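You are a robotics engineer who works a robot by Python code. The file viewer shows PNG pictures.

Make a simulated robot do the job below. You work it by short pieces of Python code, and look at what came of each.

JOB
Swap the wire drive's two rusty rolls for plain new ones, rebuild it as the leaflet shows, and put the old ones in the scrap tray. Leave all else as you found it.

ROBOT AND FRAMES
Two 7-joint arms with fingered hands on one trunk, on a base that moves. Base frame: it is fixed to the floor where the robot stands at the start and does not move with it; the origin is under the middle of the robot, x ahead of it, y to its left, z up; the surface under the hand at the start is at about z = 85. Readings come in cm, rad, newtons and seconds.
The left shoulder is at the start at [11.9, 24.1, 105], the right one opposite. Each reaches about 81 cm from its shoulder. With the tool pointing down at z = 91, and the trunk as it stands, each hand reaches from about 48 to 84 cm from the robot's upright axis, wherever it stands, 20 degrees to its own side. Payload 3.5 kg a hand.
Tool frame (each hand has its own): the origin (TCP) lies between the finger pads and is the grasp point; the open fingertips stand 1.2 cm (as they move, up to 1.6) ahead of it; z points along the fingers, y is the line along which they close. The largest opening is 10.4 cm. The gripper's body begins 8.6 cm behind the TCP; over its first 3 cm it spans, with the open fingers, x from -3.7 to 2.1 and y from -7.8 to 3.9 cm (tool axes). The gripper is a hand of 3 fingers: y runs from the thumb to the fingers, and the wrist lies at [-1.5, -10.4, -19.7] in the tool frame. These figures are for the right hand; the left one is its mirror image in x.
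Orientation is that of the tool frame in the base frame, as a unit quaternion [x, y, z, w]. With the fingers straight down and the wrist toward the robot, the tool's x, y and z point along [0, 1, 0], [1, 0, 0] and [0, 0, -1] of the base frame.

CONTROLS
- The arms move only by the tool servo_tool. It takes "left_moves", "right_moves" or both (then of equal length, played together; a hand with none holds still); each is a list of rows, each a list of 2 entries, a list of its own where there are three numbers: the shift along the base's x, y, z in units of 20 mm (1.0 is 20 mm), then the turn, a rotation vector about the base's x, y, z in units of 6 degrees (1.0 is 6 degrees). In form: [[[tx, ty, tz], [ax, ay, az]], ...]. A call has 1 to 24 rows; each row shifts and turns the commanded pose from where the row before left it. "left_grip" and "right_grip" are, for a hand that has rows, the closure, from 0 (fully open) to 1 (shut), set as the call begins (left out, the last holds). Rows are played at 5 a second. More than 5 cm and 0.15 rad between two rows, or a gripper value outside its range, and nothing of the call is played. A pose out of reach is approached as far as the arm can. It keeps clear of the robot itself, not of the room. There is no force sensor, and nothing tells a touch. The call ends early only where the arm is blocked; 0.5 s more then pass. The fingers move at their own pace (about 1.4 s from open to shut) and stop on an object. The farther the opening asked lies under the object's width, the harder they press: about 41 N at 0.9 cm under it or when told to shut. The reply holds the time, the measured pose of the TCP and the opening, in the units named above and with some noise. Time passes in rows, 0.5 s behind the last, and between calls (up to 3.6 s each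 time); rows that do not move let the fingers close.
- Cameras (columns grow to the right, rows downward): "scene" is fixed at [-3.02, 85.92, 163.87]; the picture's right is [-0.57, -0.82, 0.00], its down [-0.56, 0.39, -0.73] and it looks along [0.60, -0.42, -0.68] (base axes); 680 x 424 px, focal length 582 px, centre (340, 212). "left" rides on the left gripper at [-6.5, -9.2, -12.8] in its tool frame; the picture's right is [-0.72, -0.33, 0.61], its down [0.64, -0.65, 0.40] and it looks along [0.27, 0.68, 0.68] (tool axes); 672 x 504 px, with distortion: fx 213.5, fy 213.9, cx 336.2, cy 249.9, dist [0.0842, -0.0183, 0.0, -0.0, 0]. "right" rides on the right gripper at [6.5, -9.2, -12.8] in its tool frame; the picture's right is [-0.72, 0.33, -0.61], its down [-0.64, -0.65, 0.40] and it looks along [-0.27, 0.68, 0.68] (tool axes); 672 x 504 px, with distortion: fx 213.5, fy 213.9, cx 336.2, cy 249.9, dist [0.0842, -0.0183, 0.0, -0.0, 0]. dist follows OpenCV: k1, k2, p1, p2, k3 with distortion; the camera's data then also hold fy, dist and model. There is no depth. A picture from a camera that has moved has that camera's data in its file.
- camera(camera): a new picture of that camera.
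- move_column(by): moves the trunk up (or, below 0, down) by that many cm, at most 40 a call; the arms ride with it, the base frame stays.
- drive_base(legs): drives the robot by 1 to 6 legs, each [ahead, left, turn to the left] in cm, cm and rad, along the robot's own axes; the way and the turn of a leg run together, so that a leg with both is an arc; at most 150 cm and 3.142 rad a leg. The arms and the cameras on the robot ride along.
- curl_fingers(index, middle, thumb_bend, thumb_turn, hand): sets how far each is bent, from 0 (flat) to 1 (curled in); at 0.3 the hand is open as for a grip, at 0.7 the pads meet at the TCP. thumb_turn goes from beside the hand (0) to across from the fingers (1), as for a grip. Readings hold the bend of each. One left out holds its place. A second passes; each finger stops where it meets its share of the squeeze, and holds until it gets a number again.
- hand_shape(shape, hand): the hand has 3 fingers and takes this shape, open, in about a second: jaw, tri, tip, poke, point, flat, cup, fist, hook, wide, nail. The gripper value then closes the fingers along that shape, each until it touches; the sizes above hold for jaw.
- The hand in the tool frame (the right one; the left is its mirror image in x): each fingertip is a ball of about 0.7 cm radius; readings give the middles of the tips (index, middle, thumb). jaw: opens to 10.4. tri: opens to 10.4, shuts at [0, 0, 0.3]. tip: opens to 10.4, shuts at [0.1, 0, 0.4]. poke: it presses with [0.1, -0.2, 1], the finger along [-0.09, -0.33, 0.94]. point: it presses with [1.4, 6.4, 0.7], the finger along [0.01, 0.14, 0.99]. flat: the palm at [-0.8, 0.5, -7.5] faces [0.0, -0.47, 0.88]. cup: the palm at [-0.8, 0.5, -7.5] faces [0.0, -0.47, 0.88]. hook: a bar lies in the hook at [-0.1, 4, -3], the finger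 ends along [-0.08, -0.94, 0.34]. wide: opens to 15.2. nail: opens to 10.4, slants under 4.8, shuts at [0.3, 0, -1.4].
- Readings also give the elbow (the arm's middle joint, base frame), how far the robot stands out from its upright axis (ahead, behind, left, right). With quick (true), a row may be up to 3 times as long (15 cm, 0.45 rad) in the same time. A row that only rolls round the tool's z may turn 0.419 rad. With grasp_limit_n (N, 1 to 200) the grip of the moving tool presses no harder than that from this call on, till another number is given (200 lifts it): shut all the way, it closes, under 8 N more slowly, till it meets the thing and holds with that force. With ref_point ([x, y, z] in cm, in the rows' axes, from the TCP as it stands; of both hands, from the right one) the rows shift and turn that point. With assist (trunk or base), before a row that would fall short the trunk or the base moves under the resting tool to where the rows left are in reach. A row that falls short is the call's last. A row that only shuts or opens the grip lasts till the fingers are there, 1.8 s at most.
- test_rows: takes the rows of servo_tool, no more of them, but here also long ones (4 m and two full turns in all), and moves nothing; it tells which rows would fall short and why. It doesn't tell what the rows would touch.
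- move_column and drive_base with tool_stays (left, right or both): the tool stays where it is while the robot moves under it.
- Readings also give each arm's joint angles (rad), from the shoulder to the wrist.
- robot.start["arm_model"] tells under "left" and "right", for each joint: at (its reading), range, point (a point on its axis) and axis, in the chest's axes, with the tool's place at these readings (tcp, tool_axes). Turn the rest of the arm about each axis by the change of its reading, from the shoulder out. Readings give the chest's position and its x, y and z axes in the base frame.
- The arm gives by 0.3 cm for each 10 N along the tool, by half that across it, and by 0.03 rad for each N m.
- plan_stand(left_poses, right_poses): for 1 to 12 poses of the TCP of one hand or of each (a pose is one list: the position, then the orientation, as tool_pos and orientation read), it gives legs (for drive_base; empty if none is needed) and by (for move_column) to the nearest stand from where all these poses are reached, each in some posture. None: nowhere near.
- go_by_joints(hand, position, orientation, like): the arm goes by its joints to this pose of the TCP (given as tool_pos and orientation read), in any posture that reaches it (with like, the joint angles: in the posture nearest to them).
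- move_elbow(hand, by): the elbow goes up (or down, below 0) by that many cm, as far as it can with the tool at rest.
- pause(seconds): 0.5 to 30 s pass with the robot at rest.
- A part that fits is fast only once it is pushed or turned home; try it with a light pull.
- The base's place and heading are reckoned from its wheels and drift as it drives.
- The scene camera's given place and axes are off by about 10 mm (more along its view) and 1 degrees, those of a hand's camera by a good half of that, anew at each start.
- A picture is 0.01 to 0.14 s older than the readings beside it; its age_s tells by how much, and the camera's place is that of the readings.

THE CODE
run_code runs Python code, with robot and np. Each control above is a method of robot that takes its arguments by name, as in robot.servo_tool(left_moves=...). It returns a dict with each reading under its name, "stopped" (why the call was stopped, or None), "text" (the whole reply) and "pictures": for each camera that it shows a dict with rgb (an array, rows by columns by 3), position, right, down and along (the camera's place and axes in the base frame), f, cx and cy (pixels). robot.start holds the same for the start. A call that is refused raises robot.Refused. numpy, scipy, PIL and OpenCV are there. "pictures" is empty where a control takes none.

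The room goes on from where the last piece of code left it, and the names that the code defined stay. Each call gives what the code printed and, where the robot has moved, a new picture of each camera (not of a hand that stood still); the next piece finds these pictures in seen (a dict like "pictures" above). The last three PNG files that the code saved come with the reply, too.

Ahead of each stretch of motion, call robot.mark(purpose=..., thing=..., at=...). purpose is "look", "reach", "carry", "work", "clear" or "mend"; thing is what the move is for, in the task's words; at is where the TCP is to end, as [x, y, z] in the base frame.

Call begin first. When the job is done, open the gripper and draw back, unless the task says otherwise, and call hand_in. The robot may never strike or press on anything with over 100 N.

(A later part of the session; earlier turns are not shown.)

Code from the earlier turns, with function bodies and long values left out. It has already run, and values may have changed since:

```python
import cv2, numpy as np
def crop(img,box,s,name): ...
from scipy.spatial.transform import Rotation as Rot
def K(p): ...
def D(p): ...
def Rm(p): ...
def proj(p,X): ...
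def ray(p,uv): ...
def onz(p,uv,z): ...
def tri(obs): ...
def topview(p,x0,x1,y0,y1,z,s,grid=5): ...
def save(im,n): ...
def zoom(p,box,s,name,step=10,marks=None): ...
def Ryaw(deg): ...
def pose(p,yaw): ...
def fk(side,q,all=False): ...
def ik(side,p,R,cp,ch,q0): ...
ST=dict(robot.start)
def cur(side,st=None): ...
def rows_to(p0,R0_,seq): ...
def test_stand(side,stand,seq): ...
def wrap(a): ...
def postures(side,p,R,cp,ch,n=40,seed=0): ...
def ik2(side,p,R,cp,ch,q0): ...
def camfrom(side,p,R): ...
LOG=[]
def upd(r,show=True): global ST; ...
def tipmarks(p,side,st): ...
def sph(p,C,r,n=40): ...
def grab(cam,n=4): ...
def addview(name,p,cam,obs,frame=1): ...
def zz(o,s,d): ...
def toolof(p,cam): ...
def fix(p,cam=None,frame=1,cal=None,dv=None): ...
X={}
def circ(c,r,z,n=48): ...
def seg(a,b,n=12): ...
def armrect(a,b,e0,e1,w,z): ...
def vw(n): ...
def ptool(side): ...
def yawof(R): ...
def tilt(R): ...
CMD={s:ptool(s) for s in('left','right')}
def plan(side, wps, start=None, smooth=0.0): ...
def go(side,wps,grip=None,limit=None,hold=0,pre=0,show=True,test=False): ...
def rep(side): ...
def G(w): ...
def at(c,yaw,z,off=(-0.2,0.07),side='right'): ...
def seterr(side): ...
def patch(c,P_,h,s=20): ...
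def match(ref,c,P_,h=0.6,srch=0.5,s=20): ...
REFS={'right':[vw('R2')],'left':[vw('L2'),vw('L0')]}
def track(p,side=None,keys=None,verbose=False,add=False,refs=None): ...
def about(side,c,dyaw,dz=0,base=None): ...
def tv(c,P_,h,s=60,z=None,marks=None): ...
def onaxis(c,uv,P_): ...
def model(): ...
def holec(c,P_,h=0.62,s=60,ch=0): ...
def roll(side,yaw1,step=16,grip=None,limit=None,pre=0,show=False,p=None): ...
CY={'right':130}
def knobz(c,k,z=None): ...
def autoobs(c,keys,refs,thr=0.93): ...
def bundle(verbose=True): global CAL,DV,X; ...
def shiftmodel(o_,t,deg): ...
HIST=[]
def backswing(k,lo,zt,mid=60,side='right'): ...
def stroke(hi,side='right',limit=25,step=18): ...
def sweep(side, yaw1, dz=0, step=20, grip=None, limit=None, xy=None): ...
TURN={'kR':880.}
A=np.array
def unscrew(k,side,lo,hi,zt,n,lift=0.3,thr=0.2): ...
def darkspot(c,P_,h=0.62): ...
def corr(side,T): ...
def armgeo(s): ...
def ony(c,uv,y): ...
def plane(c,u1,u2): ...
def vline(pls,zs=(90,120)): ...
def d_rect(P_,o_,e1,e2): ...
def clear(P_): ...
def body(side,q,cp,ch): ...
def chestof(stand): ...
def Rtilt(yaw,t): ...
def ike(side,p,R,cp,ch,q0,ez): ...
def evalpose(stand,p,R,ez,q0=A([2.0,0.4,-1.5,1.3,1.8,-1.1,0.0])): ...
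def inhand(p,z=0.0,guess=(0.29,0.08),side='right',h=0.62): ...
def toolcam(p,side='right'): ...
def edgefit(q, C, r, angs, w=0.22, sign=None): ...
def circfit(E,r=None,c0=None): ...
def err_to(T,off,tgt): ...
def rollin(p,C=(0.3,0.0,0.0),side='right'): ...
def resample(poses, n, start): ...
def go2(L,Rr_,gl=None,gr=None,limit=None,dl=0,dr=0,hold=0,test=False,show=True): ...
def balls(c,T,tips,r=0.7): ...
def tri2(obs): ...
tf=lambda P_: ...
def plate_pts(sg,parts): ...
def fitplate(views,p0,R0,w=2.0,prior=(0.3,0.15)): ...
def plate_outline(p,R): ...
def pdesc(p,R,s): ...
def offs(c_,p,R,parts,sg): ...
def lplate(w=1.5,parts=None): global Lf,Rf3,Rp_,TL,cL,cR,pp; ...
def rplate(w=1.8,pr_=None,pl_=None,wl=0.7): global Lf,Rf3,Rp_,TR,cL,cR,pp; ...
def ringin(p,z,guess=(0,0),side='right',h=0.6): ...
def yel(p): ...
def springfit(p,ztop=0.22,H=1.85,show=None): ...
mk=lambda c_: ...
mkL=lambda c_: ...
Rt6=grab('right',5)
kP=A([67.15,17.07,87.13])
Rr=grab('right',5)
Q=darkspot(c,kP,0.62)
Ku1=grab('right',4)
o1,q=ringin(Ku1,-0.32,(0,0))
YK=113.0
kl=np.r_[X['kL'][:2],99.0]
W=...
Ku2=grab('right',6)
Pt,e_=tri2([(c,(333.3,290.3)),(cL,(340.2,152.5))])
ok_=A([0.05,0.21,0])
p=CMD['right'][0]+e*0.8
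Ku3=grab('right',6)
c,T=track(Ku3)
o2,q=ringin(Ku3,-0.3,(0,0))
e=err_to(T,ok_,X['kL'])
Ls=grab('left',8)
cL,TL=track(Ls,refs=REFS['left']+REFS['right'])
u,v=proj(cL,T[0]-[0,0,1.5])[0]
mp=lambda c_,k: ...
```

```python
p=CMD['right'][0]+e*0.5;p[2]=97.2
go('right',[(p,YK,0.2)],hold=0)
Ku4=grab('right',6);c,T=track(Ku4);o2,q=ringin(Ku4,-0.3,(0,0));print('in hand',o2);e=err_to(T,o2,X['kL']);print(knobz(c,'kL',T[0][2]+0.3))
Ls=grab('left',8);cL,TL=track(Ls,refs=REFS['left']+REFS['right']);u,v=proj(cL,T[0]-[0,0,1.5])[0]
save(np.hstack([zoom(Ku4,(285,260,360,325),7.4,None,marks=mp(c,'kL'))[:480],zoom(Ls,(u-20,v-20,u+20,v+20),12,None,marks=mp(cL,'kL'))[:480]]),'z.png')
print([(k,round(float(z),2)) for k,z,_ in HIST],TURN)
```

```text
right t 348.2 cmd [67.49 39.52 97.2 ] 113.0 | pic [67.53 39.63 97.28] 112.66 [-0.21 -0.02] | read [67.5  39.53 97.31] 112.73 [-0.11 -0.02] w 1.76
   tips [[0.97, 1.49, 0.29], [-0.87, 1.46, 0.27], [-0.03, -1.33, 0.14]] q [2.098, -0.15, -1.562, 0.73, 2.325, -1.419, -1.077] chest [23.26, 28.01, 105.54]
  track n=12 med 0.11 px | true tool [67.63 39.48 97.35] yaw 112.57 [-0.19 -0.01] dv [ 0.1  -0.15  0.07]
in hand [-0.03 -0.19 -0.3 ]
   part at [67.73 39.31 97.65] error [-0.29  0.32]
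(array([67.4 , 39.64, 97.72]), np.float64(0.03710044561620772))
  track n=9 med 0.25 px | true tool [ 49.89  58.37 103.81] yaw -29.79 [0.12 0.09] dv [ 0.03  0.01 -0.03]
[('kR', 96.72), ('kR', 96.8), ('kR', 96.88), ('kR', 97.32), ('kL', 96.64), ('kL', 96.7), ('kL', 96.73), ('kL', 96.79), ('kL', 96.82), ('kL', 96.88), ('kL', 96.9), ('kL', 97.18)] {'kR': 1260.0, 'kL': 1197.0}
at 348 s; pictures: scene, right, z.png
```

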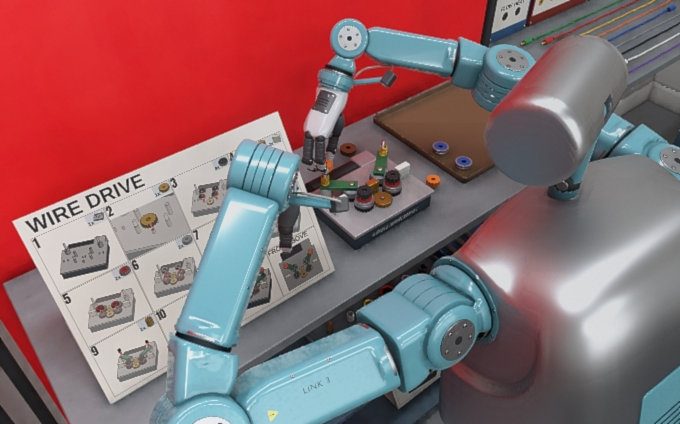

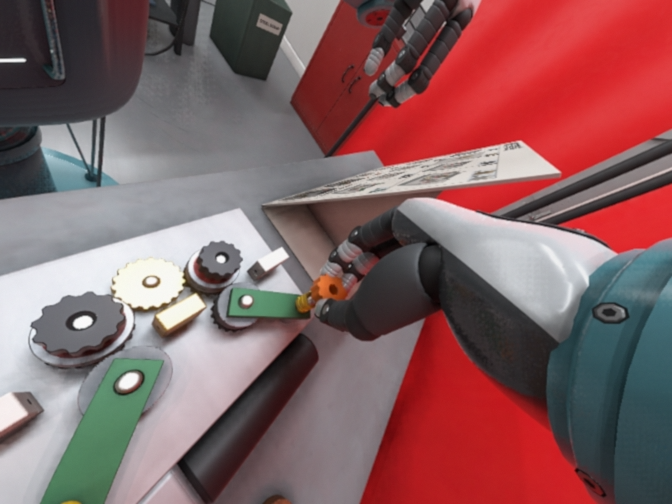

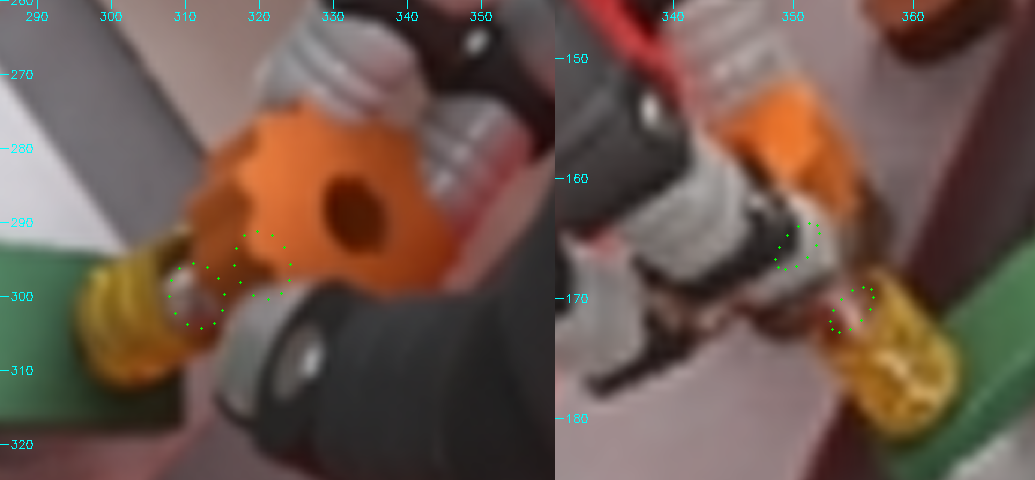

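```python
p=CMD['right'][0]+[-0.02,0.01,0];p[2]=96.38
go('right',[(p,YK,0.21)],hold=0)
Ku5=grab('right',6);c,T=track(Ku5);print(knobz(c,'kL',T[0][2]+0.35))
zoom(Ku5,(285,260,360,325),8,'z.png',marks=proj(c,circ(X['kL'],1.45,96.9,24)));
```

```text
right t 349.6 cmd [67.47 39.53 96.38] 113.0 | pic [67.57 39.49 96.57] 112.60 [-0.11  0.31] | read [67.48 39.65 96.55] 112.60 [-0.07  0.34] w 1.56
   tips [[0.77, 1.54, 0.31], [-0.78, 1.38, 0.41], [-0.23, -1.44, 0.3]] q [2.11, -0.136, -1.613, 0.761, 2.372, -1.382, -1.084] chest [23.38, 27.96, 105.29]
  track n=12 med 0.10 px | true tool [67.63 39.49 96.6 ] yaw 112.45 [-0.1   0.18] dv [ 0.06 -0.    0.03]
(array([67.49, 39.62, 96.94]), np.float64(0.050832225744394645))
at 350 s; pictures: scene, right, z.png
```

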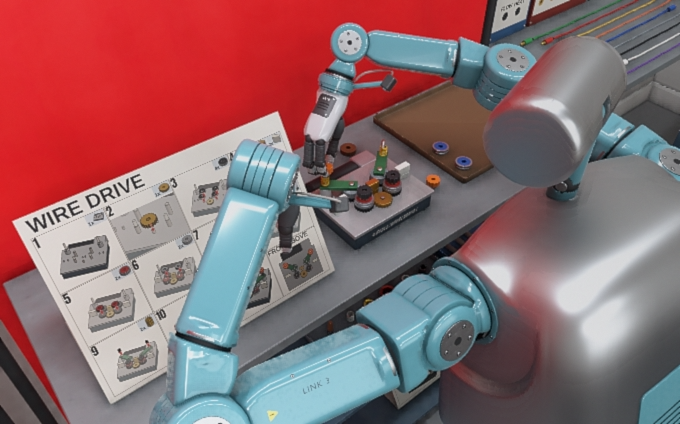

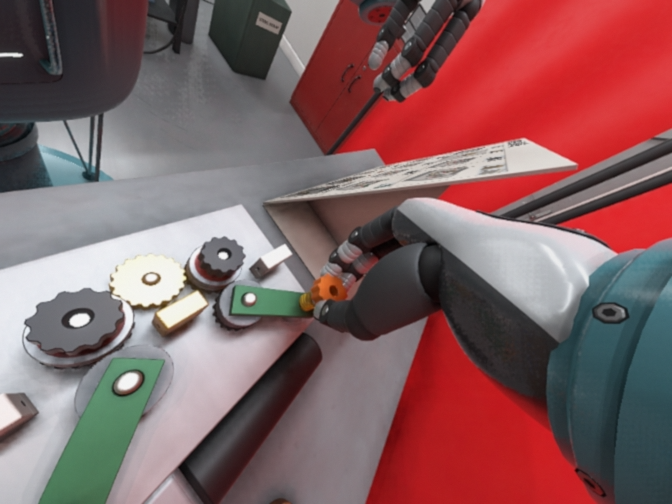

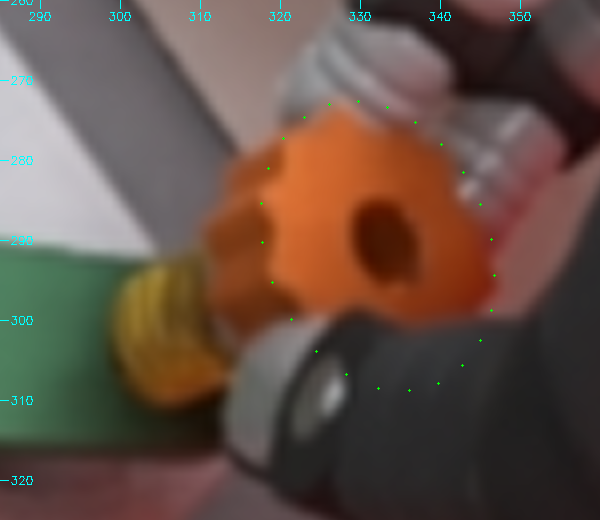

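```python
robot.mark(purpose='work',thing='left orange knob (screw it home)',at=np.r_[X['kL'][:2],96.17].tolist())
p0=CMD['right'][0].copy();ax=p0+Ryaw(YK)@ok_;ax[:2]=0.5*ax[:2]+0.5*X['kL'][:2]
ys=np.linspace(YK,-17,18)[1:];W=[]
for i,y in enumerate(ys):
    a=(i+1)/len(ys);pp_=(p0+Ryaw(YK)@ok_)*(1-a)+ax*a-Ryaw(y)@ok_;pp_[2]=p0[2]-0.03*a;W.append((pp_,float(y),3))
go('right',W,limit=17,grip=G(1.5));CY['right']=-17.0
SC={'kL':130.0,'kR':0.0};HS=[]
def kmeas(k,ze):
    p=grab('right',4);c,T=track(p);Q,d=knobz(c,k,ze)
    print('   %s turned %.2f | top %.3f (thread %.3f) off %.2f | tool z %.2f (cmd %.2f) yaw %.1f w %.2f t %.0f'%(k,SC[k]/360,Q[2],ze,d,T[0][2],CMD['right'][0][2],yawof(T[1]),ST['right_grip_width'],ST['t']))
    HS.append((k,SC[k],Q[2],c,p));return Q[2],d,c
z,d,c=kmeas('kL',96.87)
zoom(HS[-1][4],(285,260,360,325),8,'z.png',marks=proj(c,circ(X['kL'],1.45,z,24)));
```

```text
right t 353.5 cmd [67.17 39.68 96.35] -17.0 | pic [67.15 39.63 96.41] -17.41 [-0.05  0.04] | read [67.28 39.62 96.45] -17.41 [-0.07  0.09] w 1.71
   tips [[0.92, 1.6, 0.4], [-0.85, 1.55, 0.45], [-0.14, -1.46, 0.25]] q [2.391, -0.271, -1.815, 1.248, 1.557, -1.511, 1.768] chest [23.22, 28.08, 105.79]
  track n=15 med 0.23 px | true tool [67.14 39.58 96.55] yaw -17.25 [-0.03  0.07] dv [-0.01 -0.05  0.13]
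   kL turned 0.36 | top 96.872 (thread 96.870) off 0.00 | tool z 96.55 (cmd 96.35) yaw -17.2 w 1.71 t 354
at 354 s; pictures: scene, right, z.png
```

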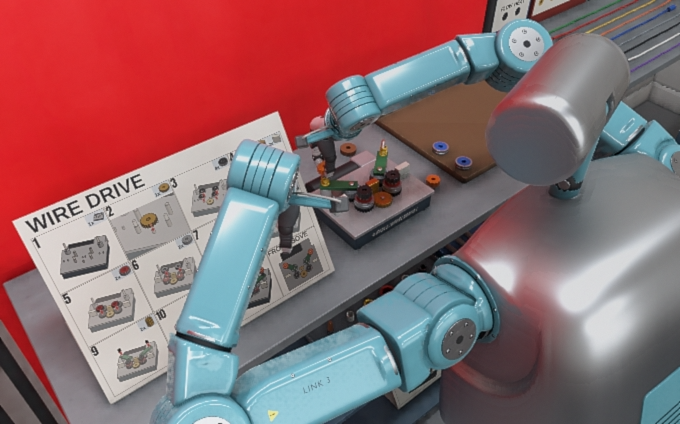

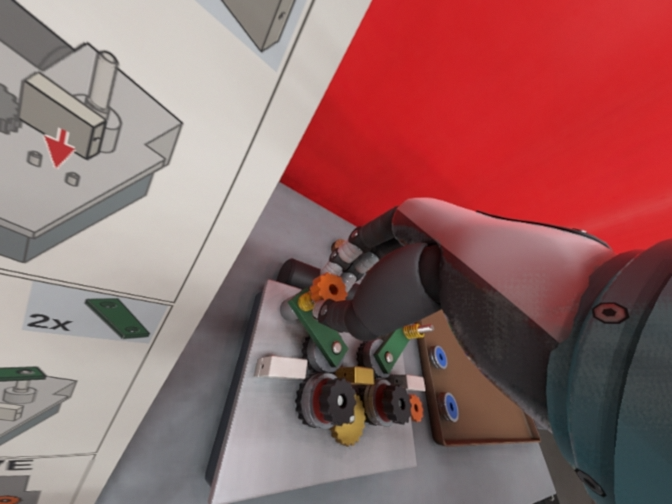

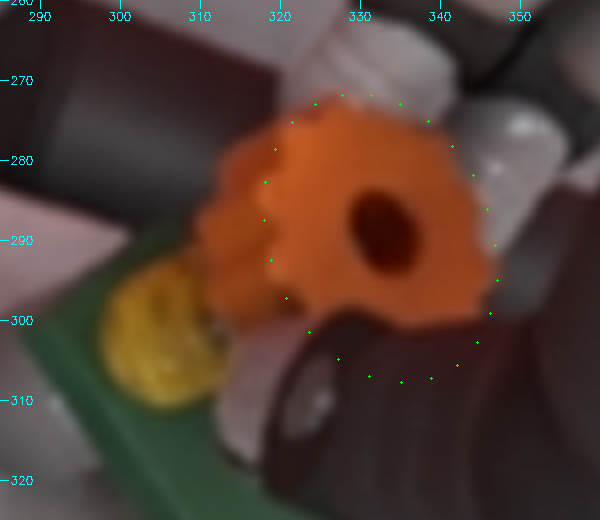

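```python
def screw(k,lo,hi,z,n,xy,limit=17,press=0.08,step=19):
    for i in range(n):
        if CY['right']<hi-1: sweep('right',hi,dz=(z-0.38)-CMD['right'][0][2],step=21,grip=G(3.9),xy=xy)
        sweep('right',lo,dz=-press,step=step,grip=G(1.5),limit=limit)
        SC[k]+=hi-lo;ze=max(z-0.125*(hi-lo)/360,96.45)
        zm,d,c=kmeas(k,ze);z=0.5*(ze+zm)
        if d>0.15 or ST['stopped']: print('check');break
    return z,c
z,c=screw('kL',-17,115,96.87,3,(67.42,39.65))
save(np.hstack([zoom(h[4],(295,260,360,325),5.4,None) for h in HS[-4:]]),'z.png')
```

```text
track n=15 med 0.22 px | true tool [67.3  39.55 96.66] yaw -17.17 [ 0.86 -0.05] dv [-0.06 -0.04  0.  ]
   kL turned 0.73 | top 96.852 (thread 96.824) off 0.00 | tool z 96.66 (cmd 96.41) yaw -17.2 w 1.96 t 360
  track n=15 med 0.26 px | true tool [67.28 39.77 96.52] yaw -17.17 [0.29 0.08] dv [0.05 0.01 0.04]
   kL turned 1.09 | top 96.786 (thread 96.792) off 0.01 | tool z 96.52 (cmd 96.38) yaw -17.2 w 2.17 t 367
  track n=15 med 0.27 px | true tool [67.3  39.75 96.5 ] yaw -17.12 [0.25 0.01] dv [0.06 0.01 0.04]
   kL turned 1.46 | top 96.746 (thread 96.743) off 0.01 | tool z 96.50 (cmd 96.33) yaw -17.1 w 2.16 t 374
at 374 s; pictures: scene, right, z.png
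```

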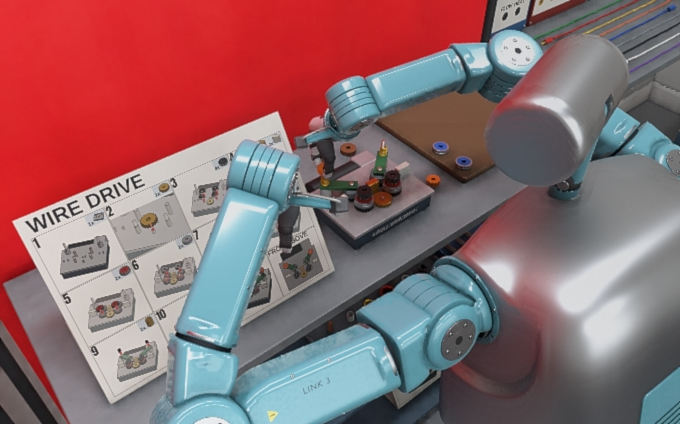

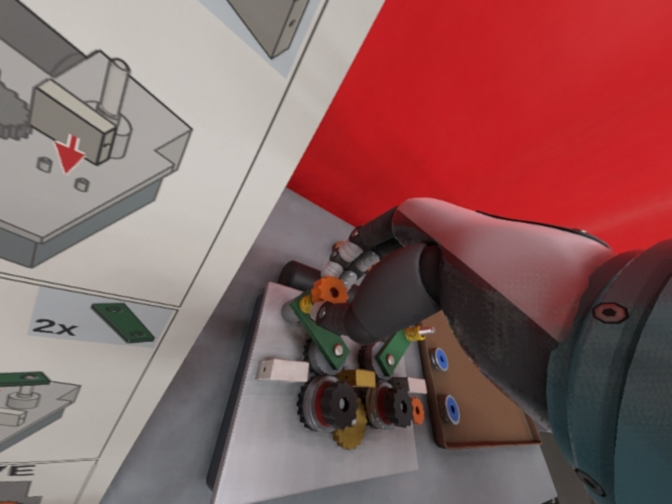

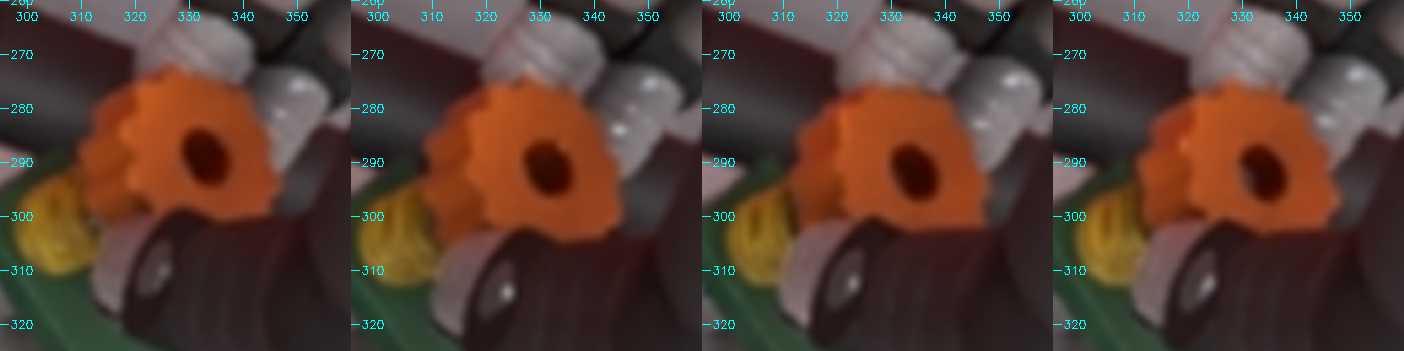

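```python
z,c=screw('kL',-17,115,z,4,(67.42,39.62))
save(np.hstack([zoom(h[4],(295,260,360,325),5.4,None) for h in HS[-4:]]),'z.png')
```

```text
track n=15 med 0.31 px | true tool [67.29 39.69 96.48] yaw -17.25 [0.51 0.26] dv [ 0.03 -0.14 -0.01]
   kL turned 1.83 | top 96.724 (thread 96.699) off 0.00 | tool z 96.48 (cmd 96.28) yaw -17.3 w 2.08 t 380
  track n=16 med 0.30 px | true tool [67.4  39.62 96.44] yaw -17.19 [0.21 0.46] dv [-0.03 -0.02  0.08]
   kL turned 2.19 | top 96.688 (thread 96.666) off 0.01 | tool z 96.44 (cmd 96.25) yaw -17.2 w 1.92 t 387
  track n=15 med 0.35 px | true tool [67.31 39.74 96.42] yaw -17.30 [0.41 0.19] dv [ 0.02 -0.03  0.04]
   kL turned 2.56 | top 96.614 (thread 96.631) off 0.02 | tool z 96.42 (cmd 96.22) yaw -17.3 w 1.99 t 394
  track n=15 med 0.27 px | true tool [67.3  39.68 96.33] yaw -16.88 [0.43 0.16] dv [0.03 0.01 0.05]
   kL turned 2.93 | top 96.596 (thread 96.577) off 0.01 | tool z 96.33 (cmd 96.16) yaw -16.9 w 2.08 t 400
at 400 s; pictures: scene, z.png
```

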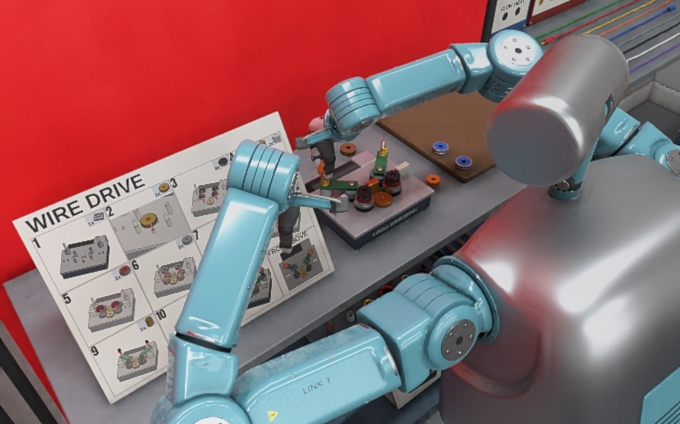

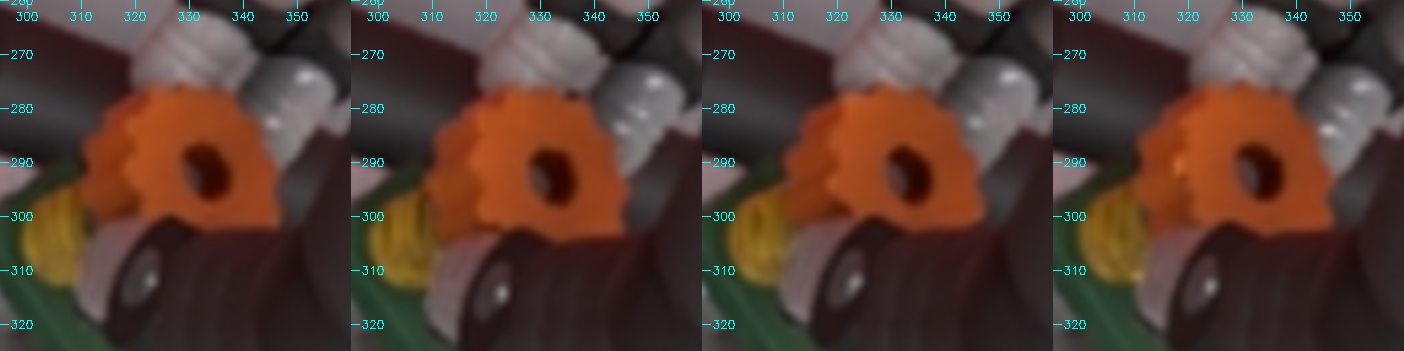

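```python
c9=REFS['right'][9];c8=REFS['right'][8]
print(knobz(c9,'kL',96.5),knobz(c8,'kL',96.55))
cs=[c9,HS[-3][3],HS[-2][3],HS[-1][3]]
save(np.vstack([np.hstack([tv(c_,np.r_[X['kL'][:2],96.52],2.2,s=80) for c_ in cs]),np.hstack([tv(c_,np.r_[X['kL'][:2],96.52],0.8,s=220) for c_ in cs])]),'z.png')
for l in LOG[-16:]: print(l['t'],round(yawof(Rot.from_quat(l['right_orientation']).as_matrix()),2),l['right_joint angles'],l['right_fingertips'])
```

```text
(array([67.44, 39.63, 96.52]), np.float64(0.00015228799416917372)) (array([67.48, 39.62, 96.62]), np.float64(0.03610771149314427))
349.6 112.6 [2.11, -0.136, -1.613, 0.761, 2.372, -1.382, -1.084] [[0.77, 1.54, 0.31], [-0.78, 1.38, 0.41], [-0.23, -1.44, 0.3]]
353.5 -17.41 [2.391, -0.271, -1.815, 1.248, 1.557, -1.511, 1.768] [[0.92, 1.6, 0.4], [-0.85, 1.55, 0.45], [-0.14, -1.46, 0.25]]
357.2 114.82 [2.021, -0.18, -1.389, 0.689, 2.142, -1.497, -1.084] [[0.85, 2.63, 0.37], [-0.86, 2.7, 0.35], [-0.09, -2.8, 0.28]]
360.4 -17.25 [2.295, -0.251, -1.682, 1.253, 1.4, -1.628, 1.759] [[0.87, 1.58, 0.41], [-0.75, 1.45, 0.27], [0.0, -1.74, 0.21]]
363.9 114.96 [2.025, -0.164, -1.41, 0.723, 2.162, -1.477, -1.079] [[0.93, 2.58, 0.49], [-0.81, 2.68, 0.25], [-0.13, -2.78, 0.26]]
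367.0 -17.25 [2.255, -0.255, -1.658, 1.241, 1.365, -1.648, 1.751] [[0.77, 1.54, 0.42], [-0.89, 1.67, 0.32], [0.13, -1.71, 0.35]]
370.3 115.18 [2.011, -0.168, -1.395, 0.714, 2.142, -1.485, -1.086] [[0.81, 2.74, 0.41], [-0.96, 2.56, 0.41], [-0.03, -2.85, 0.3]]
373.7 -17.25 [2.271, -0.257, -1.669, 1.237, 1.382, -1.641, 1.749] [[0.82, 1.63, 0.32], [-0.77, 1.67, 0.26], [0.0, -1.7, 0.19]]
377.2 114.71 [2.019, -0.162, -1.403, 0.724, 2.152, -1.477, -1.073] [[0.83, 2.6, 0.39], [-0.81, 2.72, 0.35], [0.05, -2.76, 0.3]]
380.2 -17.41 [2.274, -0.25, -1.66, 1.251, 1.375, -1.648, 1.759] [[0.95, 1.51, 0.28], [-0.88, 1.67, 0.32], [0.04, -1.77, 0.24]]
383.7 114.96 [2.021, -0.173, -1.41, 0.705, 2.155, -1.482, -1.086] [[0.88, 2.72, 0.38], [-0.91, 2.74, 0.4], [0.04, -2.82, 0.35]]
386.9 -17.41 [2.267, -0.246, -1.667, 1.25, 1.379, -1.635, 1.758] [[0.87, 1.44, 0.34], [-0.88, 1.66, 0.42], [-0.02, -1.86, 0.3]]
390.4 114.71 [1.998, -0.161, -1.388, 0.728, 2.133, -1.477, -1.077] [[0.85, 2.71, 0.37], [-0.91, 2.73, 0.4], [0.02, -2.72, 0.33]]
393.6 -17.41 [2.264, -0.253, -1.662, 1.244, 1.37, -1.644, 1.756] [[0.92, 1.63, 0.4], [-0.94, 1.67, 0.44], [0.07, -1.75, 0.16]]
397.2 114.82 [2.019, -0.171, -1.412, 0.709, 2.155, -1.482, -1.082] [[0.99, 2.7, 0.37], [-0.98, 2.63, 0.43], [-0.02, -2.78, 0.33]]
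400.2 -16.99 [2.272, -0.251, -1.677, 1.251, 1.384, -1.627, 1.756] [[0.96, 1.63, 0.32], [-1.03, 1.59, 0.29], [0.08, -1.71, 0.26]]
at 400 s; pictures: z.png
```

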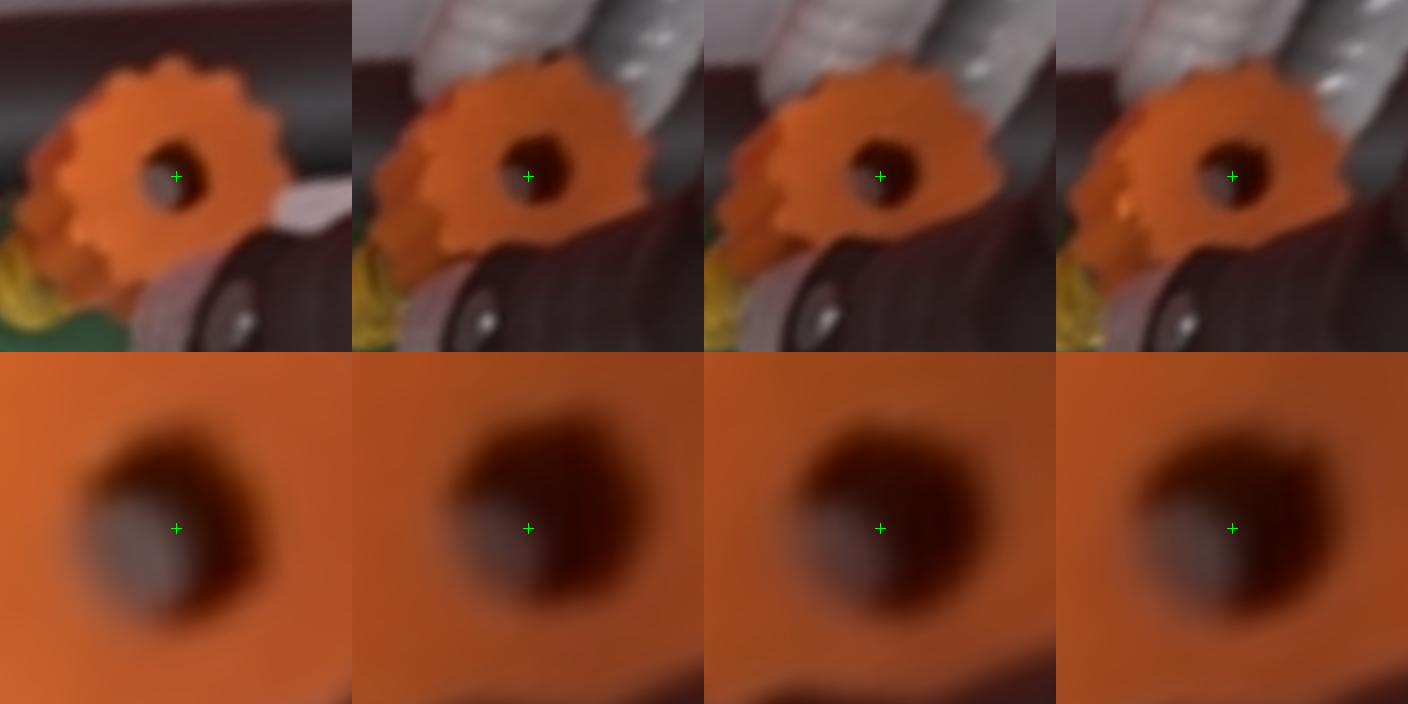

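```python
def phase(c,k,z,yaw):
    # tooth angle (mod 30 deg, world) from the arc on the camera's side
    th=np.radians(np.arange(yaw+90-52,yaw+90+38,1.0));g=c['rgb'].astype(np.float32)[...,0];acc=0
    for r_ in(1.3,1.36,1.42):
        uv=proj(c,np.stack([X[k][0]+r_*np.cos(th),X[k][1]+r_*np.sin(th),np.full(len(th),z)],1)).astype(np.float32)
        v=cv2.remap(g,uv[None,:,0],uv[None,:,1],cv2.INTER_CUBIC)[0];v=v-np.polyval(np.polyfit(th,v,2),th);acc+=(v*np.exp(12j*th)).mean()
    return round(float(np.degrees(np.angle(acc))/12%30),1),round(float(abs(acc)),1)
print('home',phase(c9,'kL',96.5,-18))
for k,sc,zz,c_,_ in HS: print(round(sc),phase(c_,'kL',zz,-17),'expected step',(-132)%30)
def tighten(k,hi,z,xy,lo,parts=3,limit=22):
    sweep('right',hi,dz=(z-0.38)-CMD['right'][0][2],step=21,grip=G(3.9),xy=xy)
    ys=np.linspace(hi,lo,parts+1);out=[]
    for i,y in enumerate(ys[1:]):
        sweep('right',float(y),dz=-0.06 if i==0 else 0,step=12,grip=G(1.3) if i==0 else None,limit=limit)
        p=grab('right',4);c,T=track(p);Q,d=knobz(c,k,z);SC[k]+=ys[i]-y
        print('   cmd yaw %.1f lag %.2f top %.3f phase'%(y,yawof(T[1])-y,Q[2]),phase(c,k,z,y),'step mod 30: %.1f'%((y-ys[i])%30),ST['right_fingertips']);HS.append((k,SC[k],Q[2],c,p))
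    return c
c=tighten('kL',115,96.58,(67.42,39.62),-17,parts=3)
save(np.hstack([tv(h[3],np.r_[X['kL'][:2],96.52],2.2,s=80) for h in HS[-4:]]),'z.png')
```

```text
home (0.6, 25.1)
130 (2.8, 19.7) expected step 18
262 (21.5, 20.0) expected step 18
394 (13.7, 8.2) expected step 18
526 (2.8, 19.4) expected step 18
658 (20.4, 16.8) expected step 18
790 (9.9, 11.1) expected step 18
922 (27.2, 20.2) expected step 18
1054 (17.3, 13.3) expected step 18
  track n=7 med 0.17 px | true tool [67.43 39.35 96.28] yaw 70.79 [0.   0.36] dv [ 0.06 -0.08  0.05]
   cmd yaw 71.0 lag -0.21 top 96.581 phase (5.2, 17.3) step mod 30: 16.0 [[0.91, 1.73, 0.42], [-0.89, 1.69, 0.39], [0.03, -1.6, 0.09]]
  track n=7 med 0.76 px | true tool [67.3  39.57 96.21] yaw 26.94 [0.32 0.37] dv [ 0.16 -0.16  0.01]
   cmd yaw 27.0 lag -0.06 top 96.517 phase (0.2, 6.3) step mod 30: 16.0 [[0.77, 1.74, 0.3], [-0.95, 1.69, 0.32], [-0.11, -1.67, 0.14]]
  track n=15 med 0.22 px | true tool [67.25 39.68 96.25] yaw -16.84 [0.06 0.21] dv [-0.07 -0.06  0.01]
   cmd yaw -17.0 lag 0.16 top 96.542 phase (2.4, 16.2) step mod 30: 16.0 [[0.76, 1.57, 0.28], [-0.95, 1.69, 0.32], [-0.46, -1.59, 0.17]]
at 409 s; pictures: scene, z.png
```

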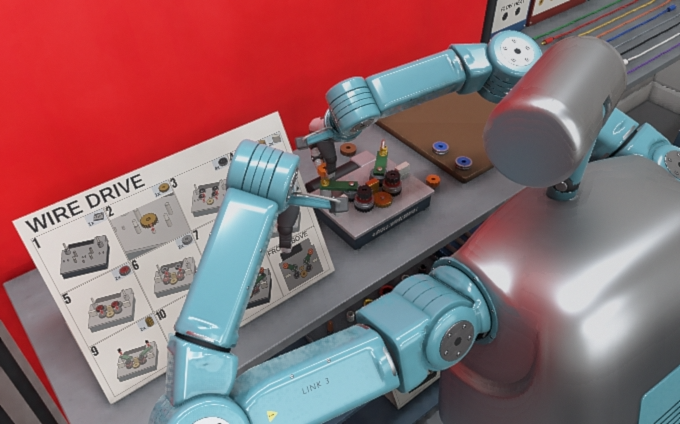

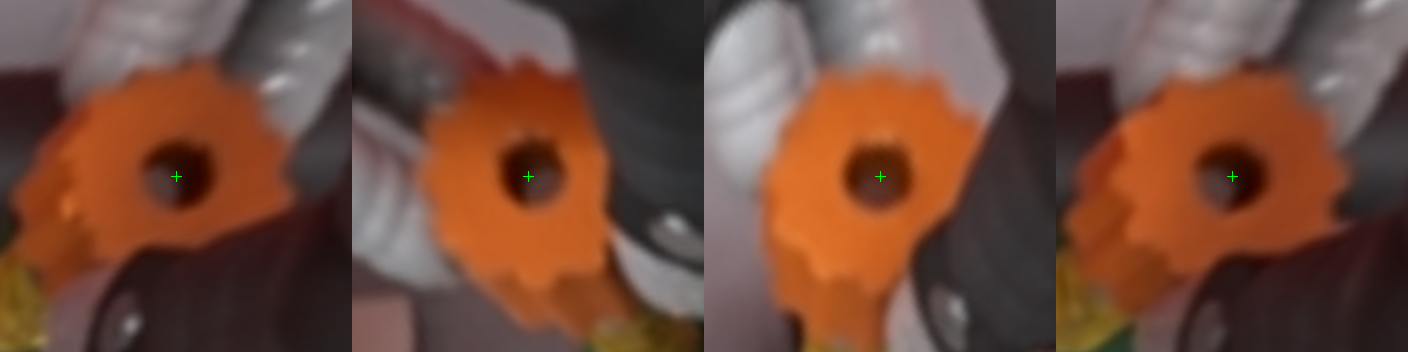

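```python
c=tighten('kL',28,96.54,(67.42,39.64),-17,parts=1,limit=25)
save(np.hstack([tv(x,np.r_[X['kL'][:2],96.52],2.2,s=100) for x in(c9,HS[-2][3],HS[-1][3])]),'z.png')
c,T=track(HS[-1][4],verbose=True)
```

```text
track n=15 med 0.37 px | true tool [67.29 39.94 96.38] yaw -16.39 [0.46 0.52] dv [-0.02 -0.04 -0.02]
   cmd yaw -17.0 lag 0.61 top 96.559 phase (20.7, 7.7) step mod 30: 15.0 [[1.0, 1.26, 0.34], [-0.9, 1.76, 0.38], [-0.74, -1.63, 0.2]]
  track n=15 med 0.37 px | true tool [67.29 39.94 96.38] yaw -16.39 [0.46 0.52] dv [-0.02 -0.04 -0.02]
{'FR': (0.99, [-0.2, 0.1]), 'g': (0.87, [-0.4, -0.9]), 'bL': (0.89, [0.3, 0.0]), 'bR': (0.92, [0.2, 0.4]), 'gLb': (0.95, [0.0, 0.1]), 'gLf': (0.99, [-0.4, -0.1]), 'gRb': (0.89, [0.3, -0.3]), 'gRf': (0.97, [0.1, 0.2]), 'wLib': (0.92, [0.4, 0.1]), 'wLif': (0.96, [0.0, 0.4]), 'wLob': (0.96, [-0.3, -0.1]), 'wLof': (0.98, [0.2, -0.0]), 'wRib': (0.97, [0.4, 0.1]), 'wRob': (0.95, [-0.0, -0.5]), 'wRof': (0.98, [-0.0, -0.2])}
at 414 s; pictures: scene, right, z.png
```

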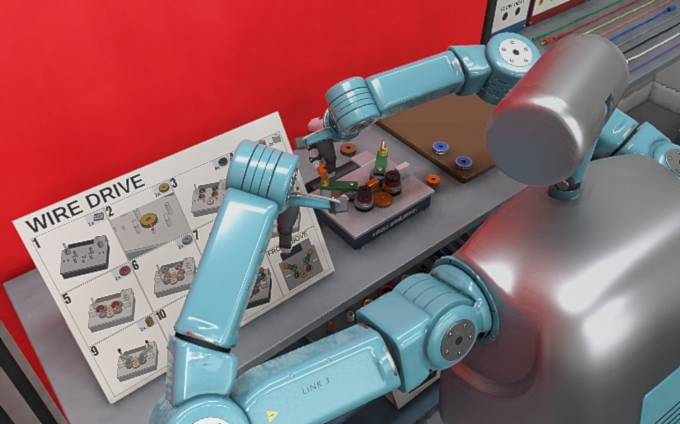

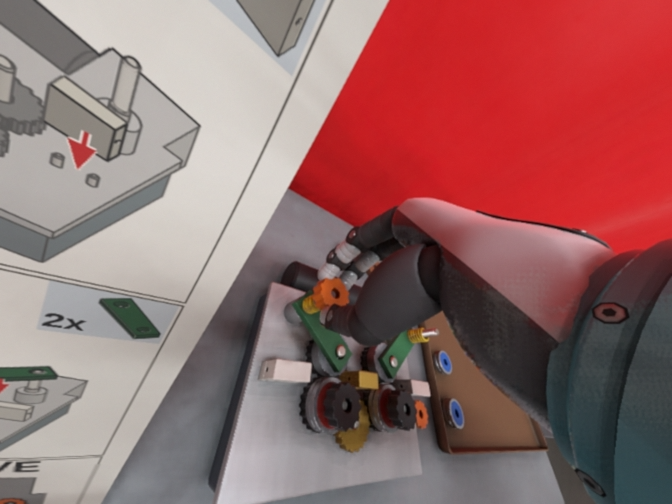

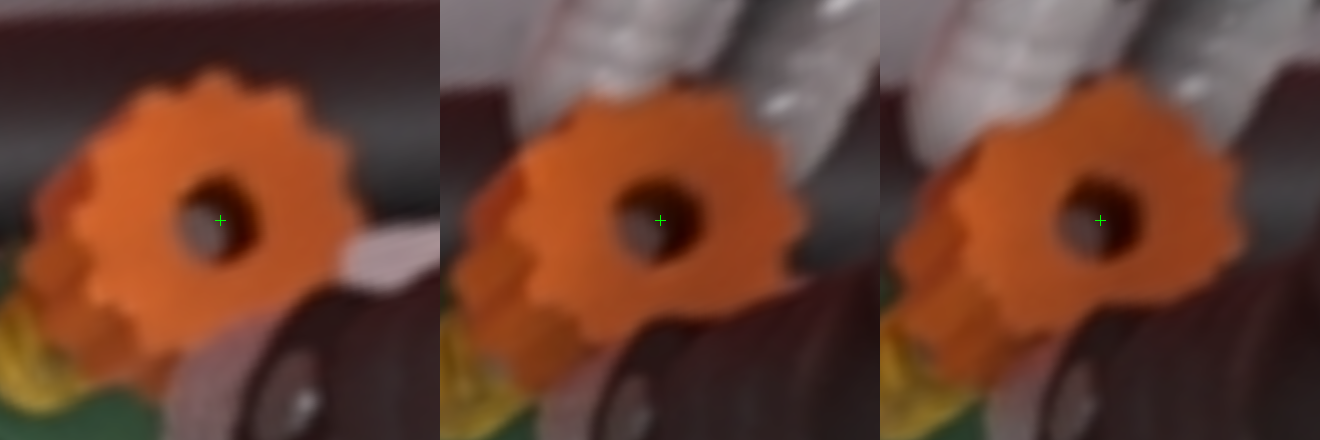

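```python
p=CMD['right'][0].copy()
go('right',[(p+[0,0,0.55],-16,0.28)],show=False);CY['right']=-16.0
z,d,c=kmeas('kL',96.54);print(phase(c,'kL',z,-16))
zoom(HS[-1][4],(285,260,360,325),8,'z.png',marks=proj(c,circ(X['kL'],1.45,96.52,24)));
```

```text
track n=15 med 0.31 px | true tool [67.26 39.87 96.45] yaw -15.26 [-0.05 -0.04] dv [-0.08 -0.05  0.09]
   kL turned 3.42 | top 96.533 (thread 96.540) off 0.01 | tool z 96.45 (cmd 96.65) yaw -15.3 w 1.71 t 415
(19.9, 11.7)
at 415 s; pictures: scene, z.png
```

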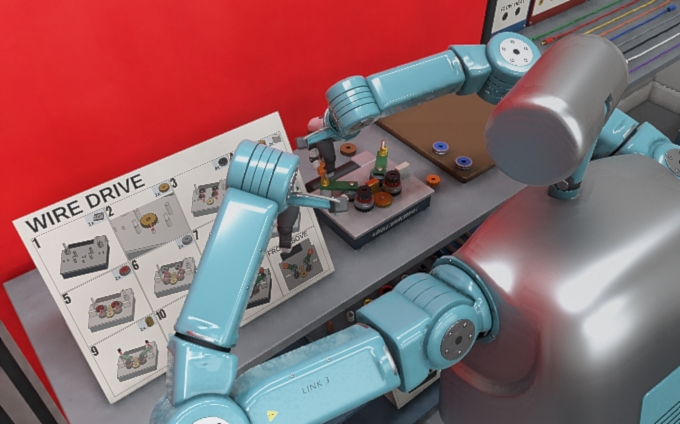

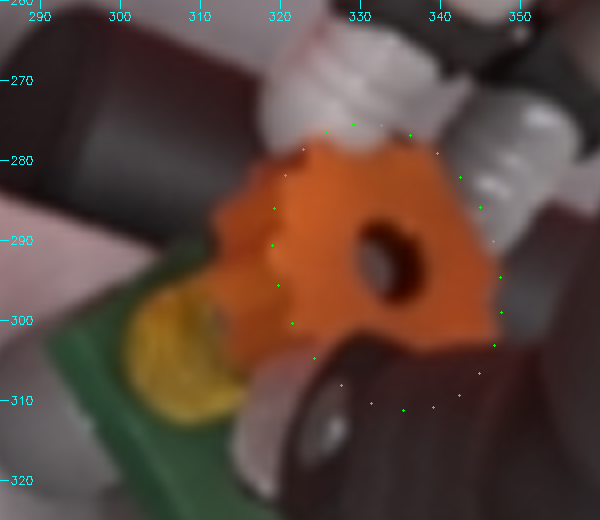

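```python
p=CMD['right'][0].copy()
robot.mark(purpose='clear',thing='left orange knob',at=(p+[0,0,2.8]).tolist())
go('right',[(p+[0,0,0.8],-16,0.8),(p+[0,0,2.8],-16,2.0)],grip=G(4.0),pre=1,show=False)
Kd=grab('right',4);c,T=track(Kd);print(knobz(c,'kL',96.5),phase(c,'kL',96.5,-16))
save(np.hstack([tv(x,np.r_[X['kL'][:2]+[-0.5,0.5],96.52],3.2,s=90) for x in(c9,c)]),'z2.png')
kP=A([61.17,16.9,87.13]);robot.mark(purpose='reach',thing='right orange knob',at=[61.17,16.9,86.8])
go('right',[((66,35,100),2,3),((63,24,99),30,3.5),((61.4,17.8,95),44,3.3),(np.r_[kP[:2],89.2],45,2.2)],hold=1)
Rr=grab('right',5);c=fix(Rr);T=toolof(Rr,'right');Q=darkspot(c,kP,0.62);print(Q,T[1].T@(Q-T[0]))
zoom(Rr,(275,245,365,335),8,'z.png',marks=np.vstack([proj(c,circ(Q,1.45,87.13,24)),proj(c,circ(Q,0.45,87.13,12))]));
```

```text
track n=16 med 0.21 px | true tool [67.31 39.66 99.58] yaw -16.06 [-0.06  0.  ] dv [ 0.01 -0.    0.05]
(array([67.46, 39.64, 96.52]), np.float64(0.023767533089121416)) (18.7, 21.7)
right t 420.1 cmd [61.17 16.9  89.2 ] 45.0 | pic [61.14 16.77 89.41] 44.72 [ 0.2  -0.03] | read [61.29 16.88 89.42] 44.72 [0.3  0.12] w 3.96
   tips [[0.86, 2.78, 0.39], [-0.9, 2.68, 0.39], [-0.13, -2.81, 0.29]] q [1.967, 0.894, -1.555, 2.239, 1.318, -1.07, 0.649] chest [23.23, 28.03, 105.61]
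[61.09 16.76 87.13] [ 0.04 -0.05  2.28]
at 420 s; pictures: scene, right, z2.png, z.png
```

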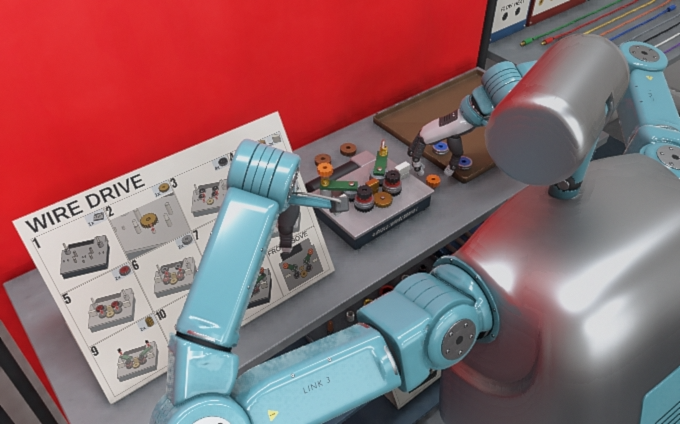

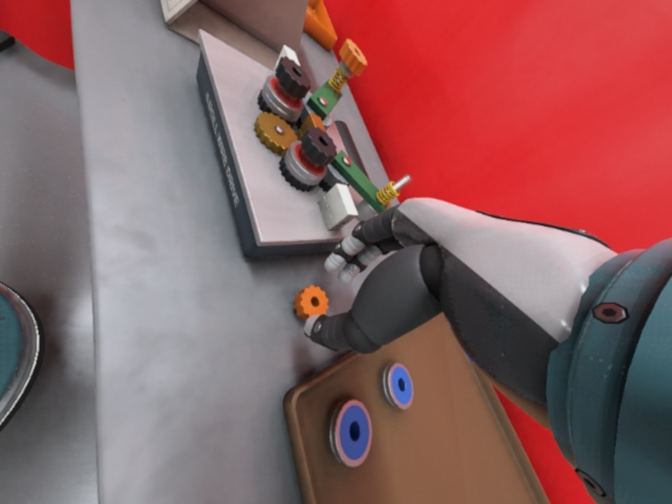

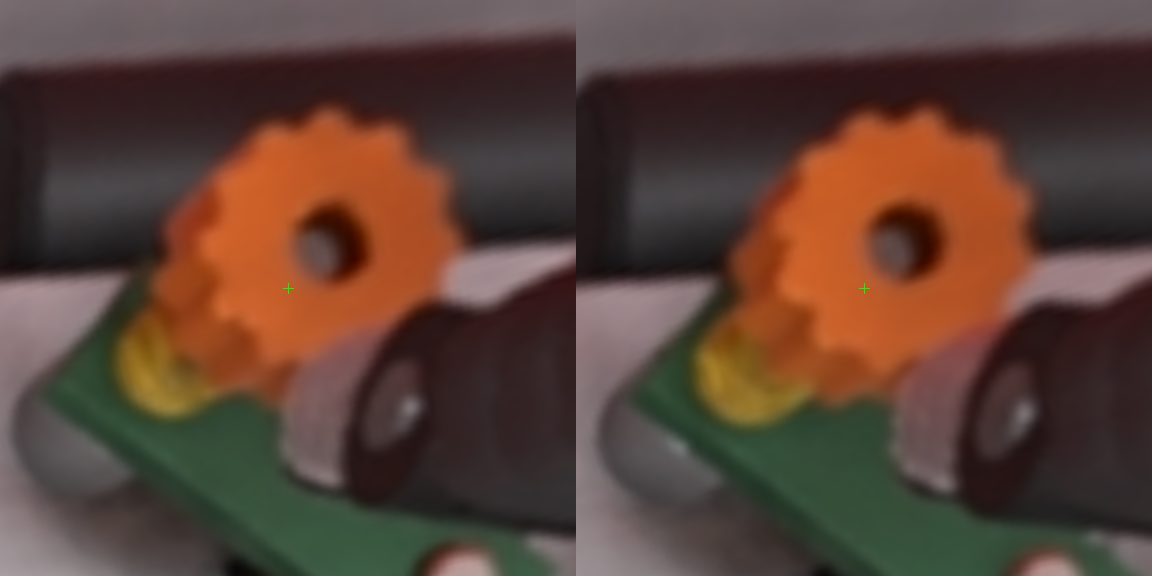

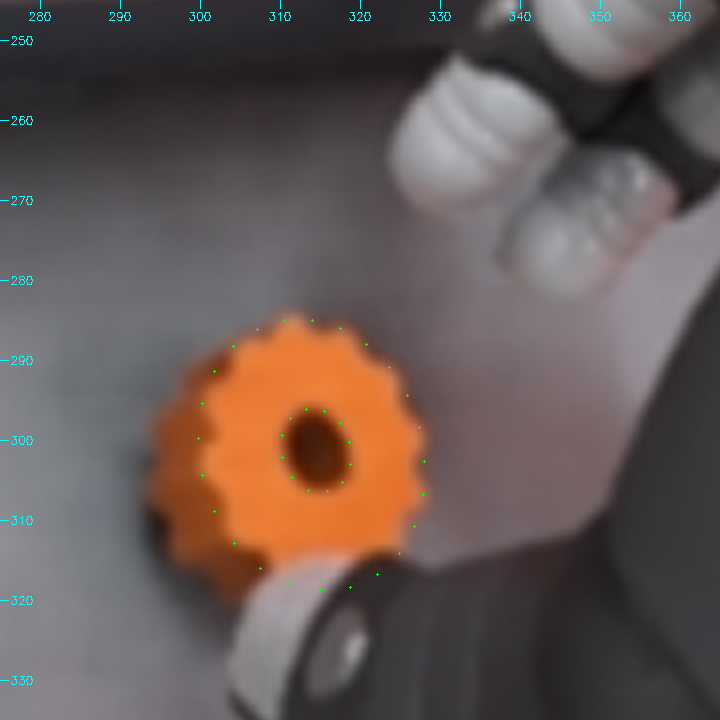

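```python
p=CMD['right'][0]+T[1]@A([0.04,-0.08,0]);p[2]=86.62
go('right',[(p+[0,0,1.3],45,1.3),(p,45,0.65)],show=False)
go('right',[],grip=G(1.5),limit=14,hold=2)
Kv1=grab('right',4);o1,q=ringin(Kv1,-0.3,(0,0));print('in hand',o1)
robot.mark(purpose='carry',thing='right orange knob onto the right post',at=np.r_[X['kR'][:2],96.6].tolist())
YK=122.0;kr=np.r_[X['kR'][:2],98.9]-Ryaw(YK)@np.r_[o1[:2],0]
W=[(p+[0,0,1.0],45,0.8),(p+[0.2,-0.2,7],58,2.4),((63.5,19,98.8),82,2.8),((67.5,23.8,99.9),112,2.5),(kr,YK,1.0)]
go('right',W,test=True)
if ST['right_grip_width']>1.7 and np.linalg.norm(o1[:2])<0.35:
    go('right',W,hold=1)
Kv2=grab('right',6);c,T=track(Kv2);o2,q=ringin(Kv2,-0.3,(0,0));print('in hand',o2);e=err_to(T,o2,X['kR'])
save(np.hstack([zoom(Kv1,(295,260,360,325),7.4,None)[:480],zoom(Kv2,(285,260,360,325),7.4,None,marks=mp(c,'kR'))[:480]]),'z.png')
```

```text
right t 422.5 cmd [61.09 16.87 86.62] 45.0 | pic [61.14 16.78 86.81] 44.62 [0.3  0.04] | read [61.04 16.85 86.78] 44.72 [0.3  0.12] w 2.27
   tips [[0.78, 1.61, 0.31], [-0.94, 1.69, 0.32], [0.06, -1.74, 0.26]] q [1.908, 0.899, -1.583, 2.255, 1.23, -1.04, 0.672] chest [23.22, 28.03, 105.61]
in hand [-0.15  0.13 -0.3 ]
every row is in reach
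right t 426.1 cmd [68.33 24.73 98.9 ] 122.0 | pic [68.53 24.77 99.02] 121.80 [0.16 0.19] | read [68.44 24.67 99.04] 121.80 [0.22 0.06] w 1.86
   tips [[0.91, 1.48, 0.25], [-0.97, 1.69, 0.52], [0.09, -1.78, 0.31]] q [1.984, 0.216, -1.288, 1.005, 2.145, -1.696, -1.19] chest [23.07, 28.04, 105.59]
  track n=14 med 0.36 px | true tool [68.52 24.67 98.94] yaw 121.82 [0.02 0.21] dv [-0.   -0.1  -0.08]
in hand [-0.15  0.05 -0.3 ]
   part at [68.62 24.79 99.24] error [-0.24  0.13]
at 426 s; pictures: scene, right, z.png
```

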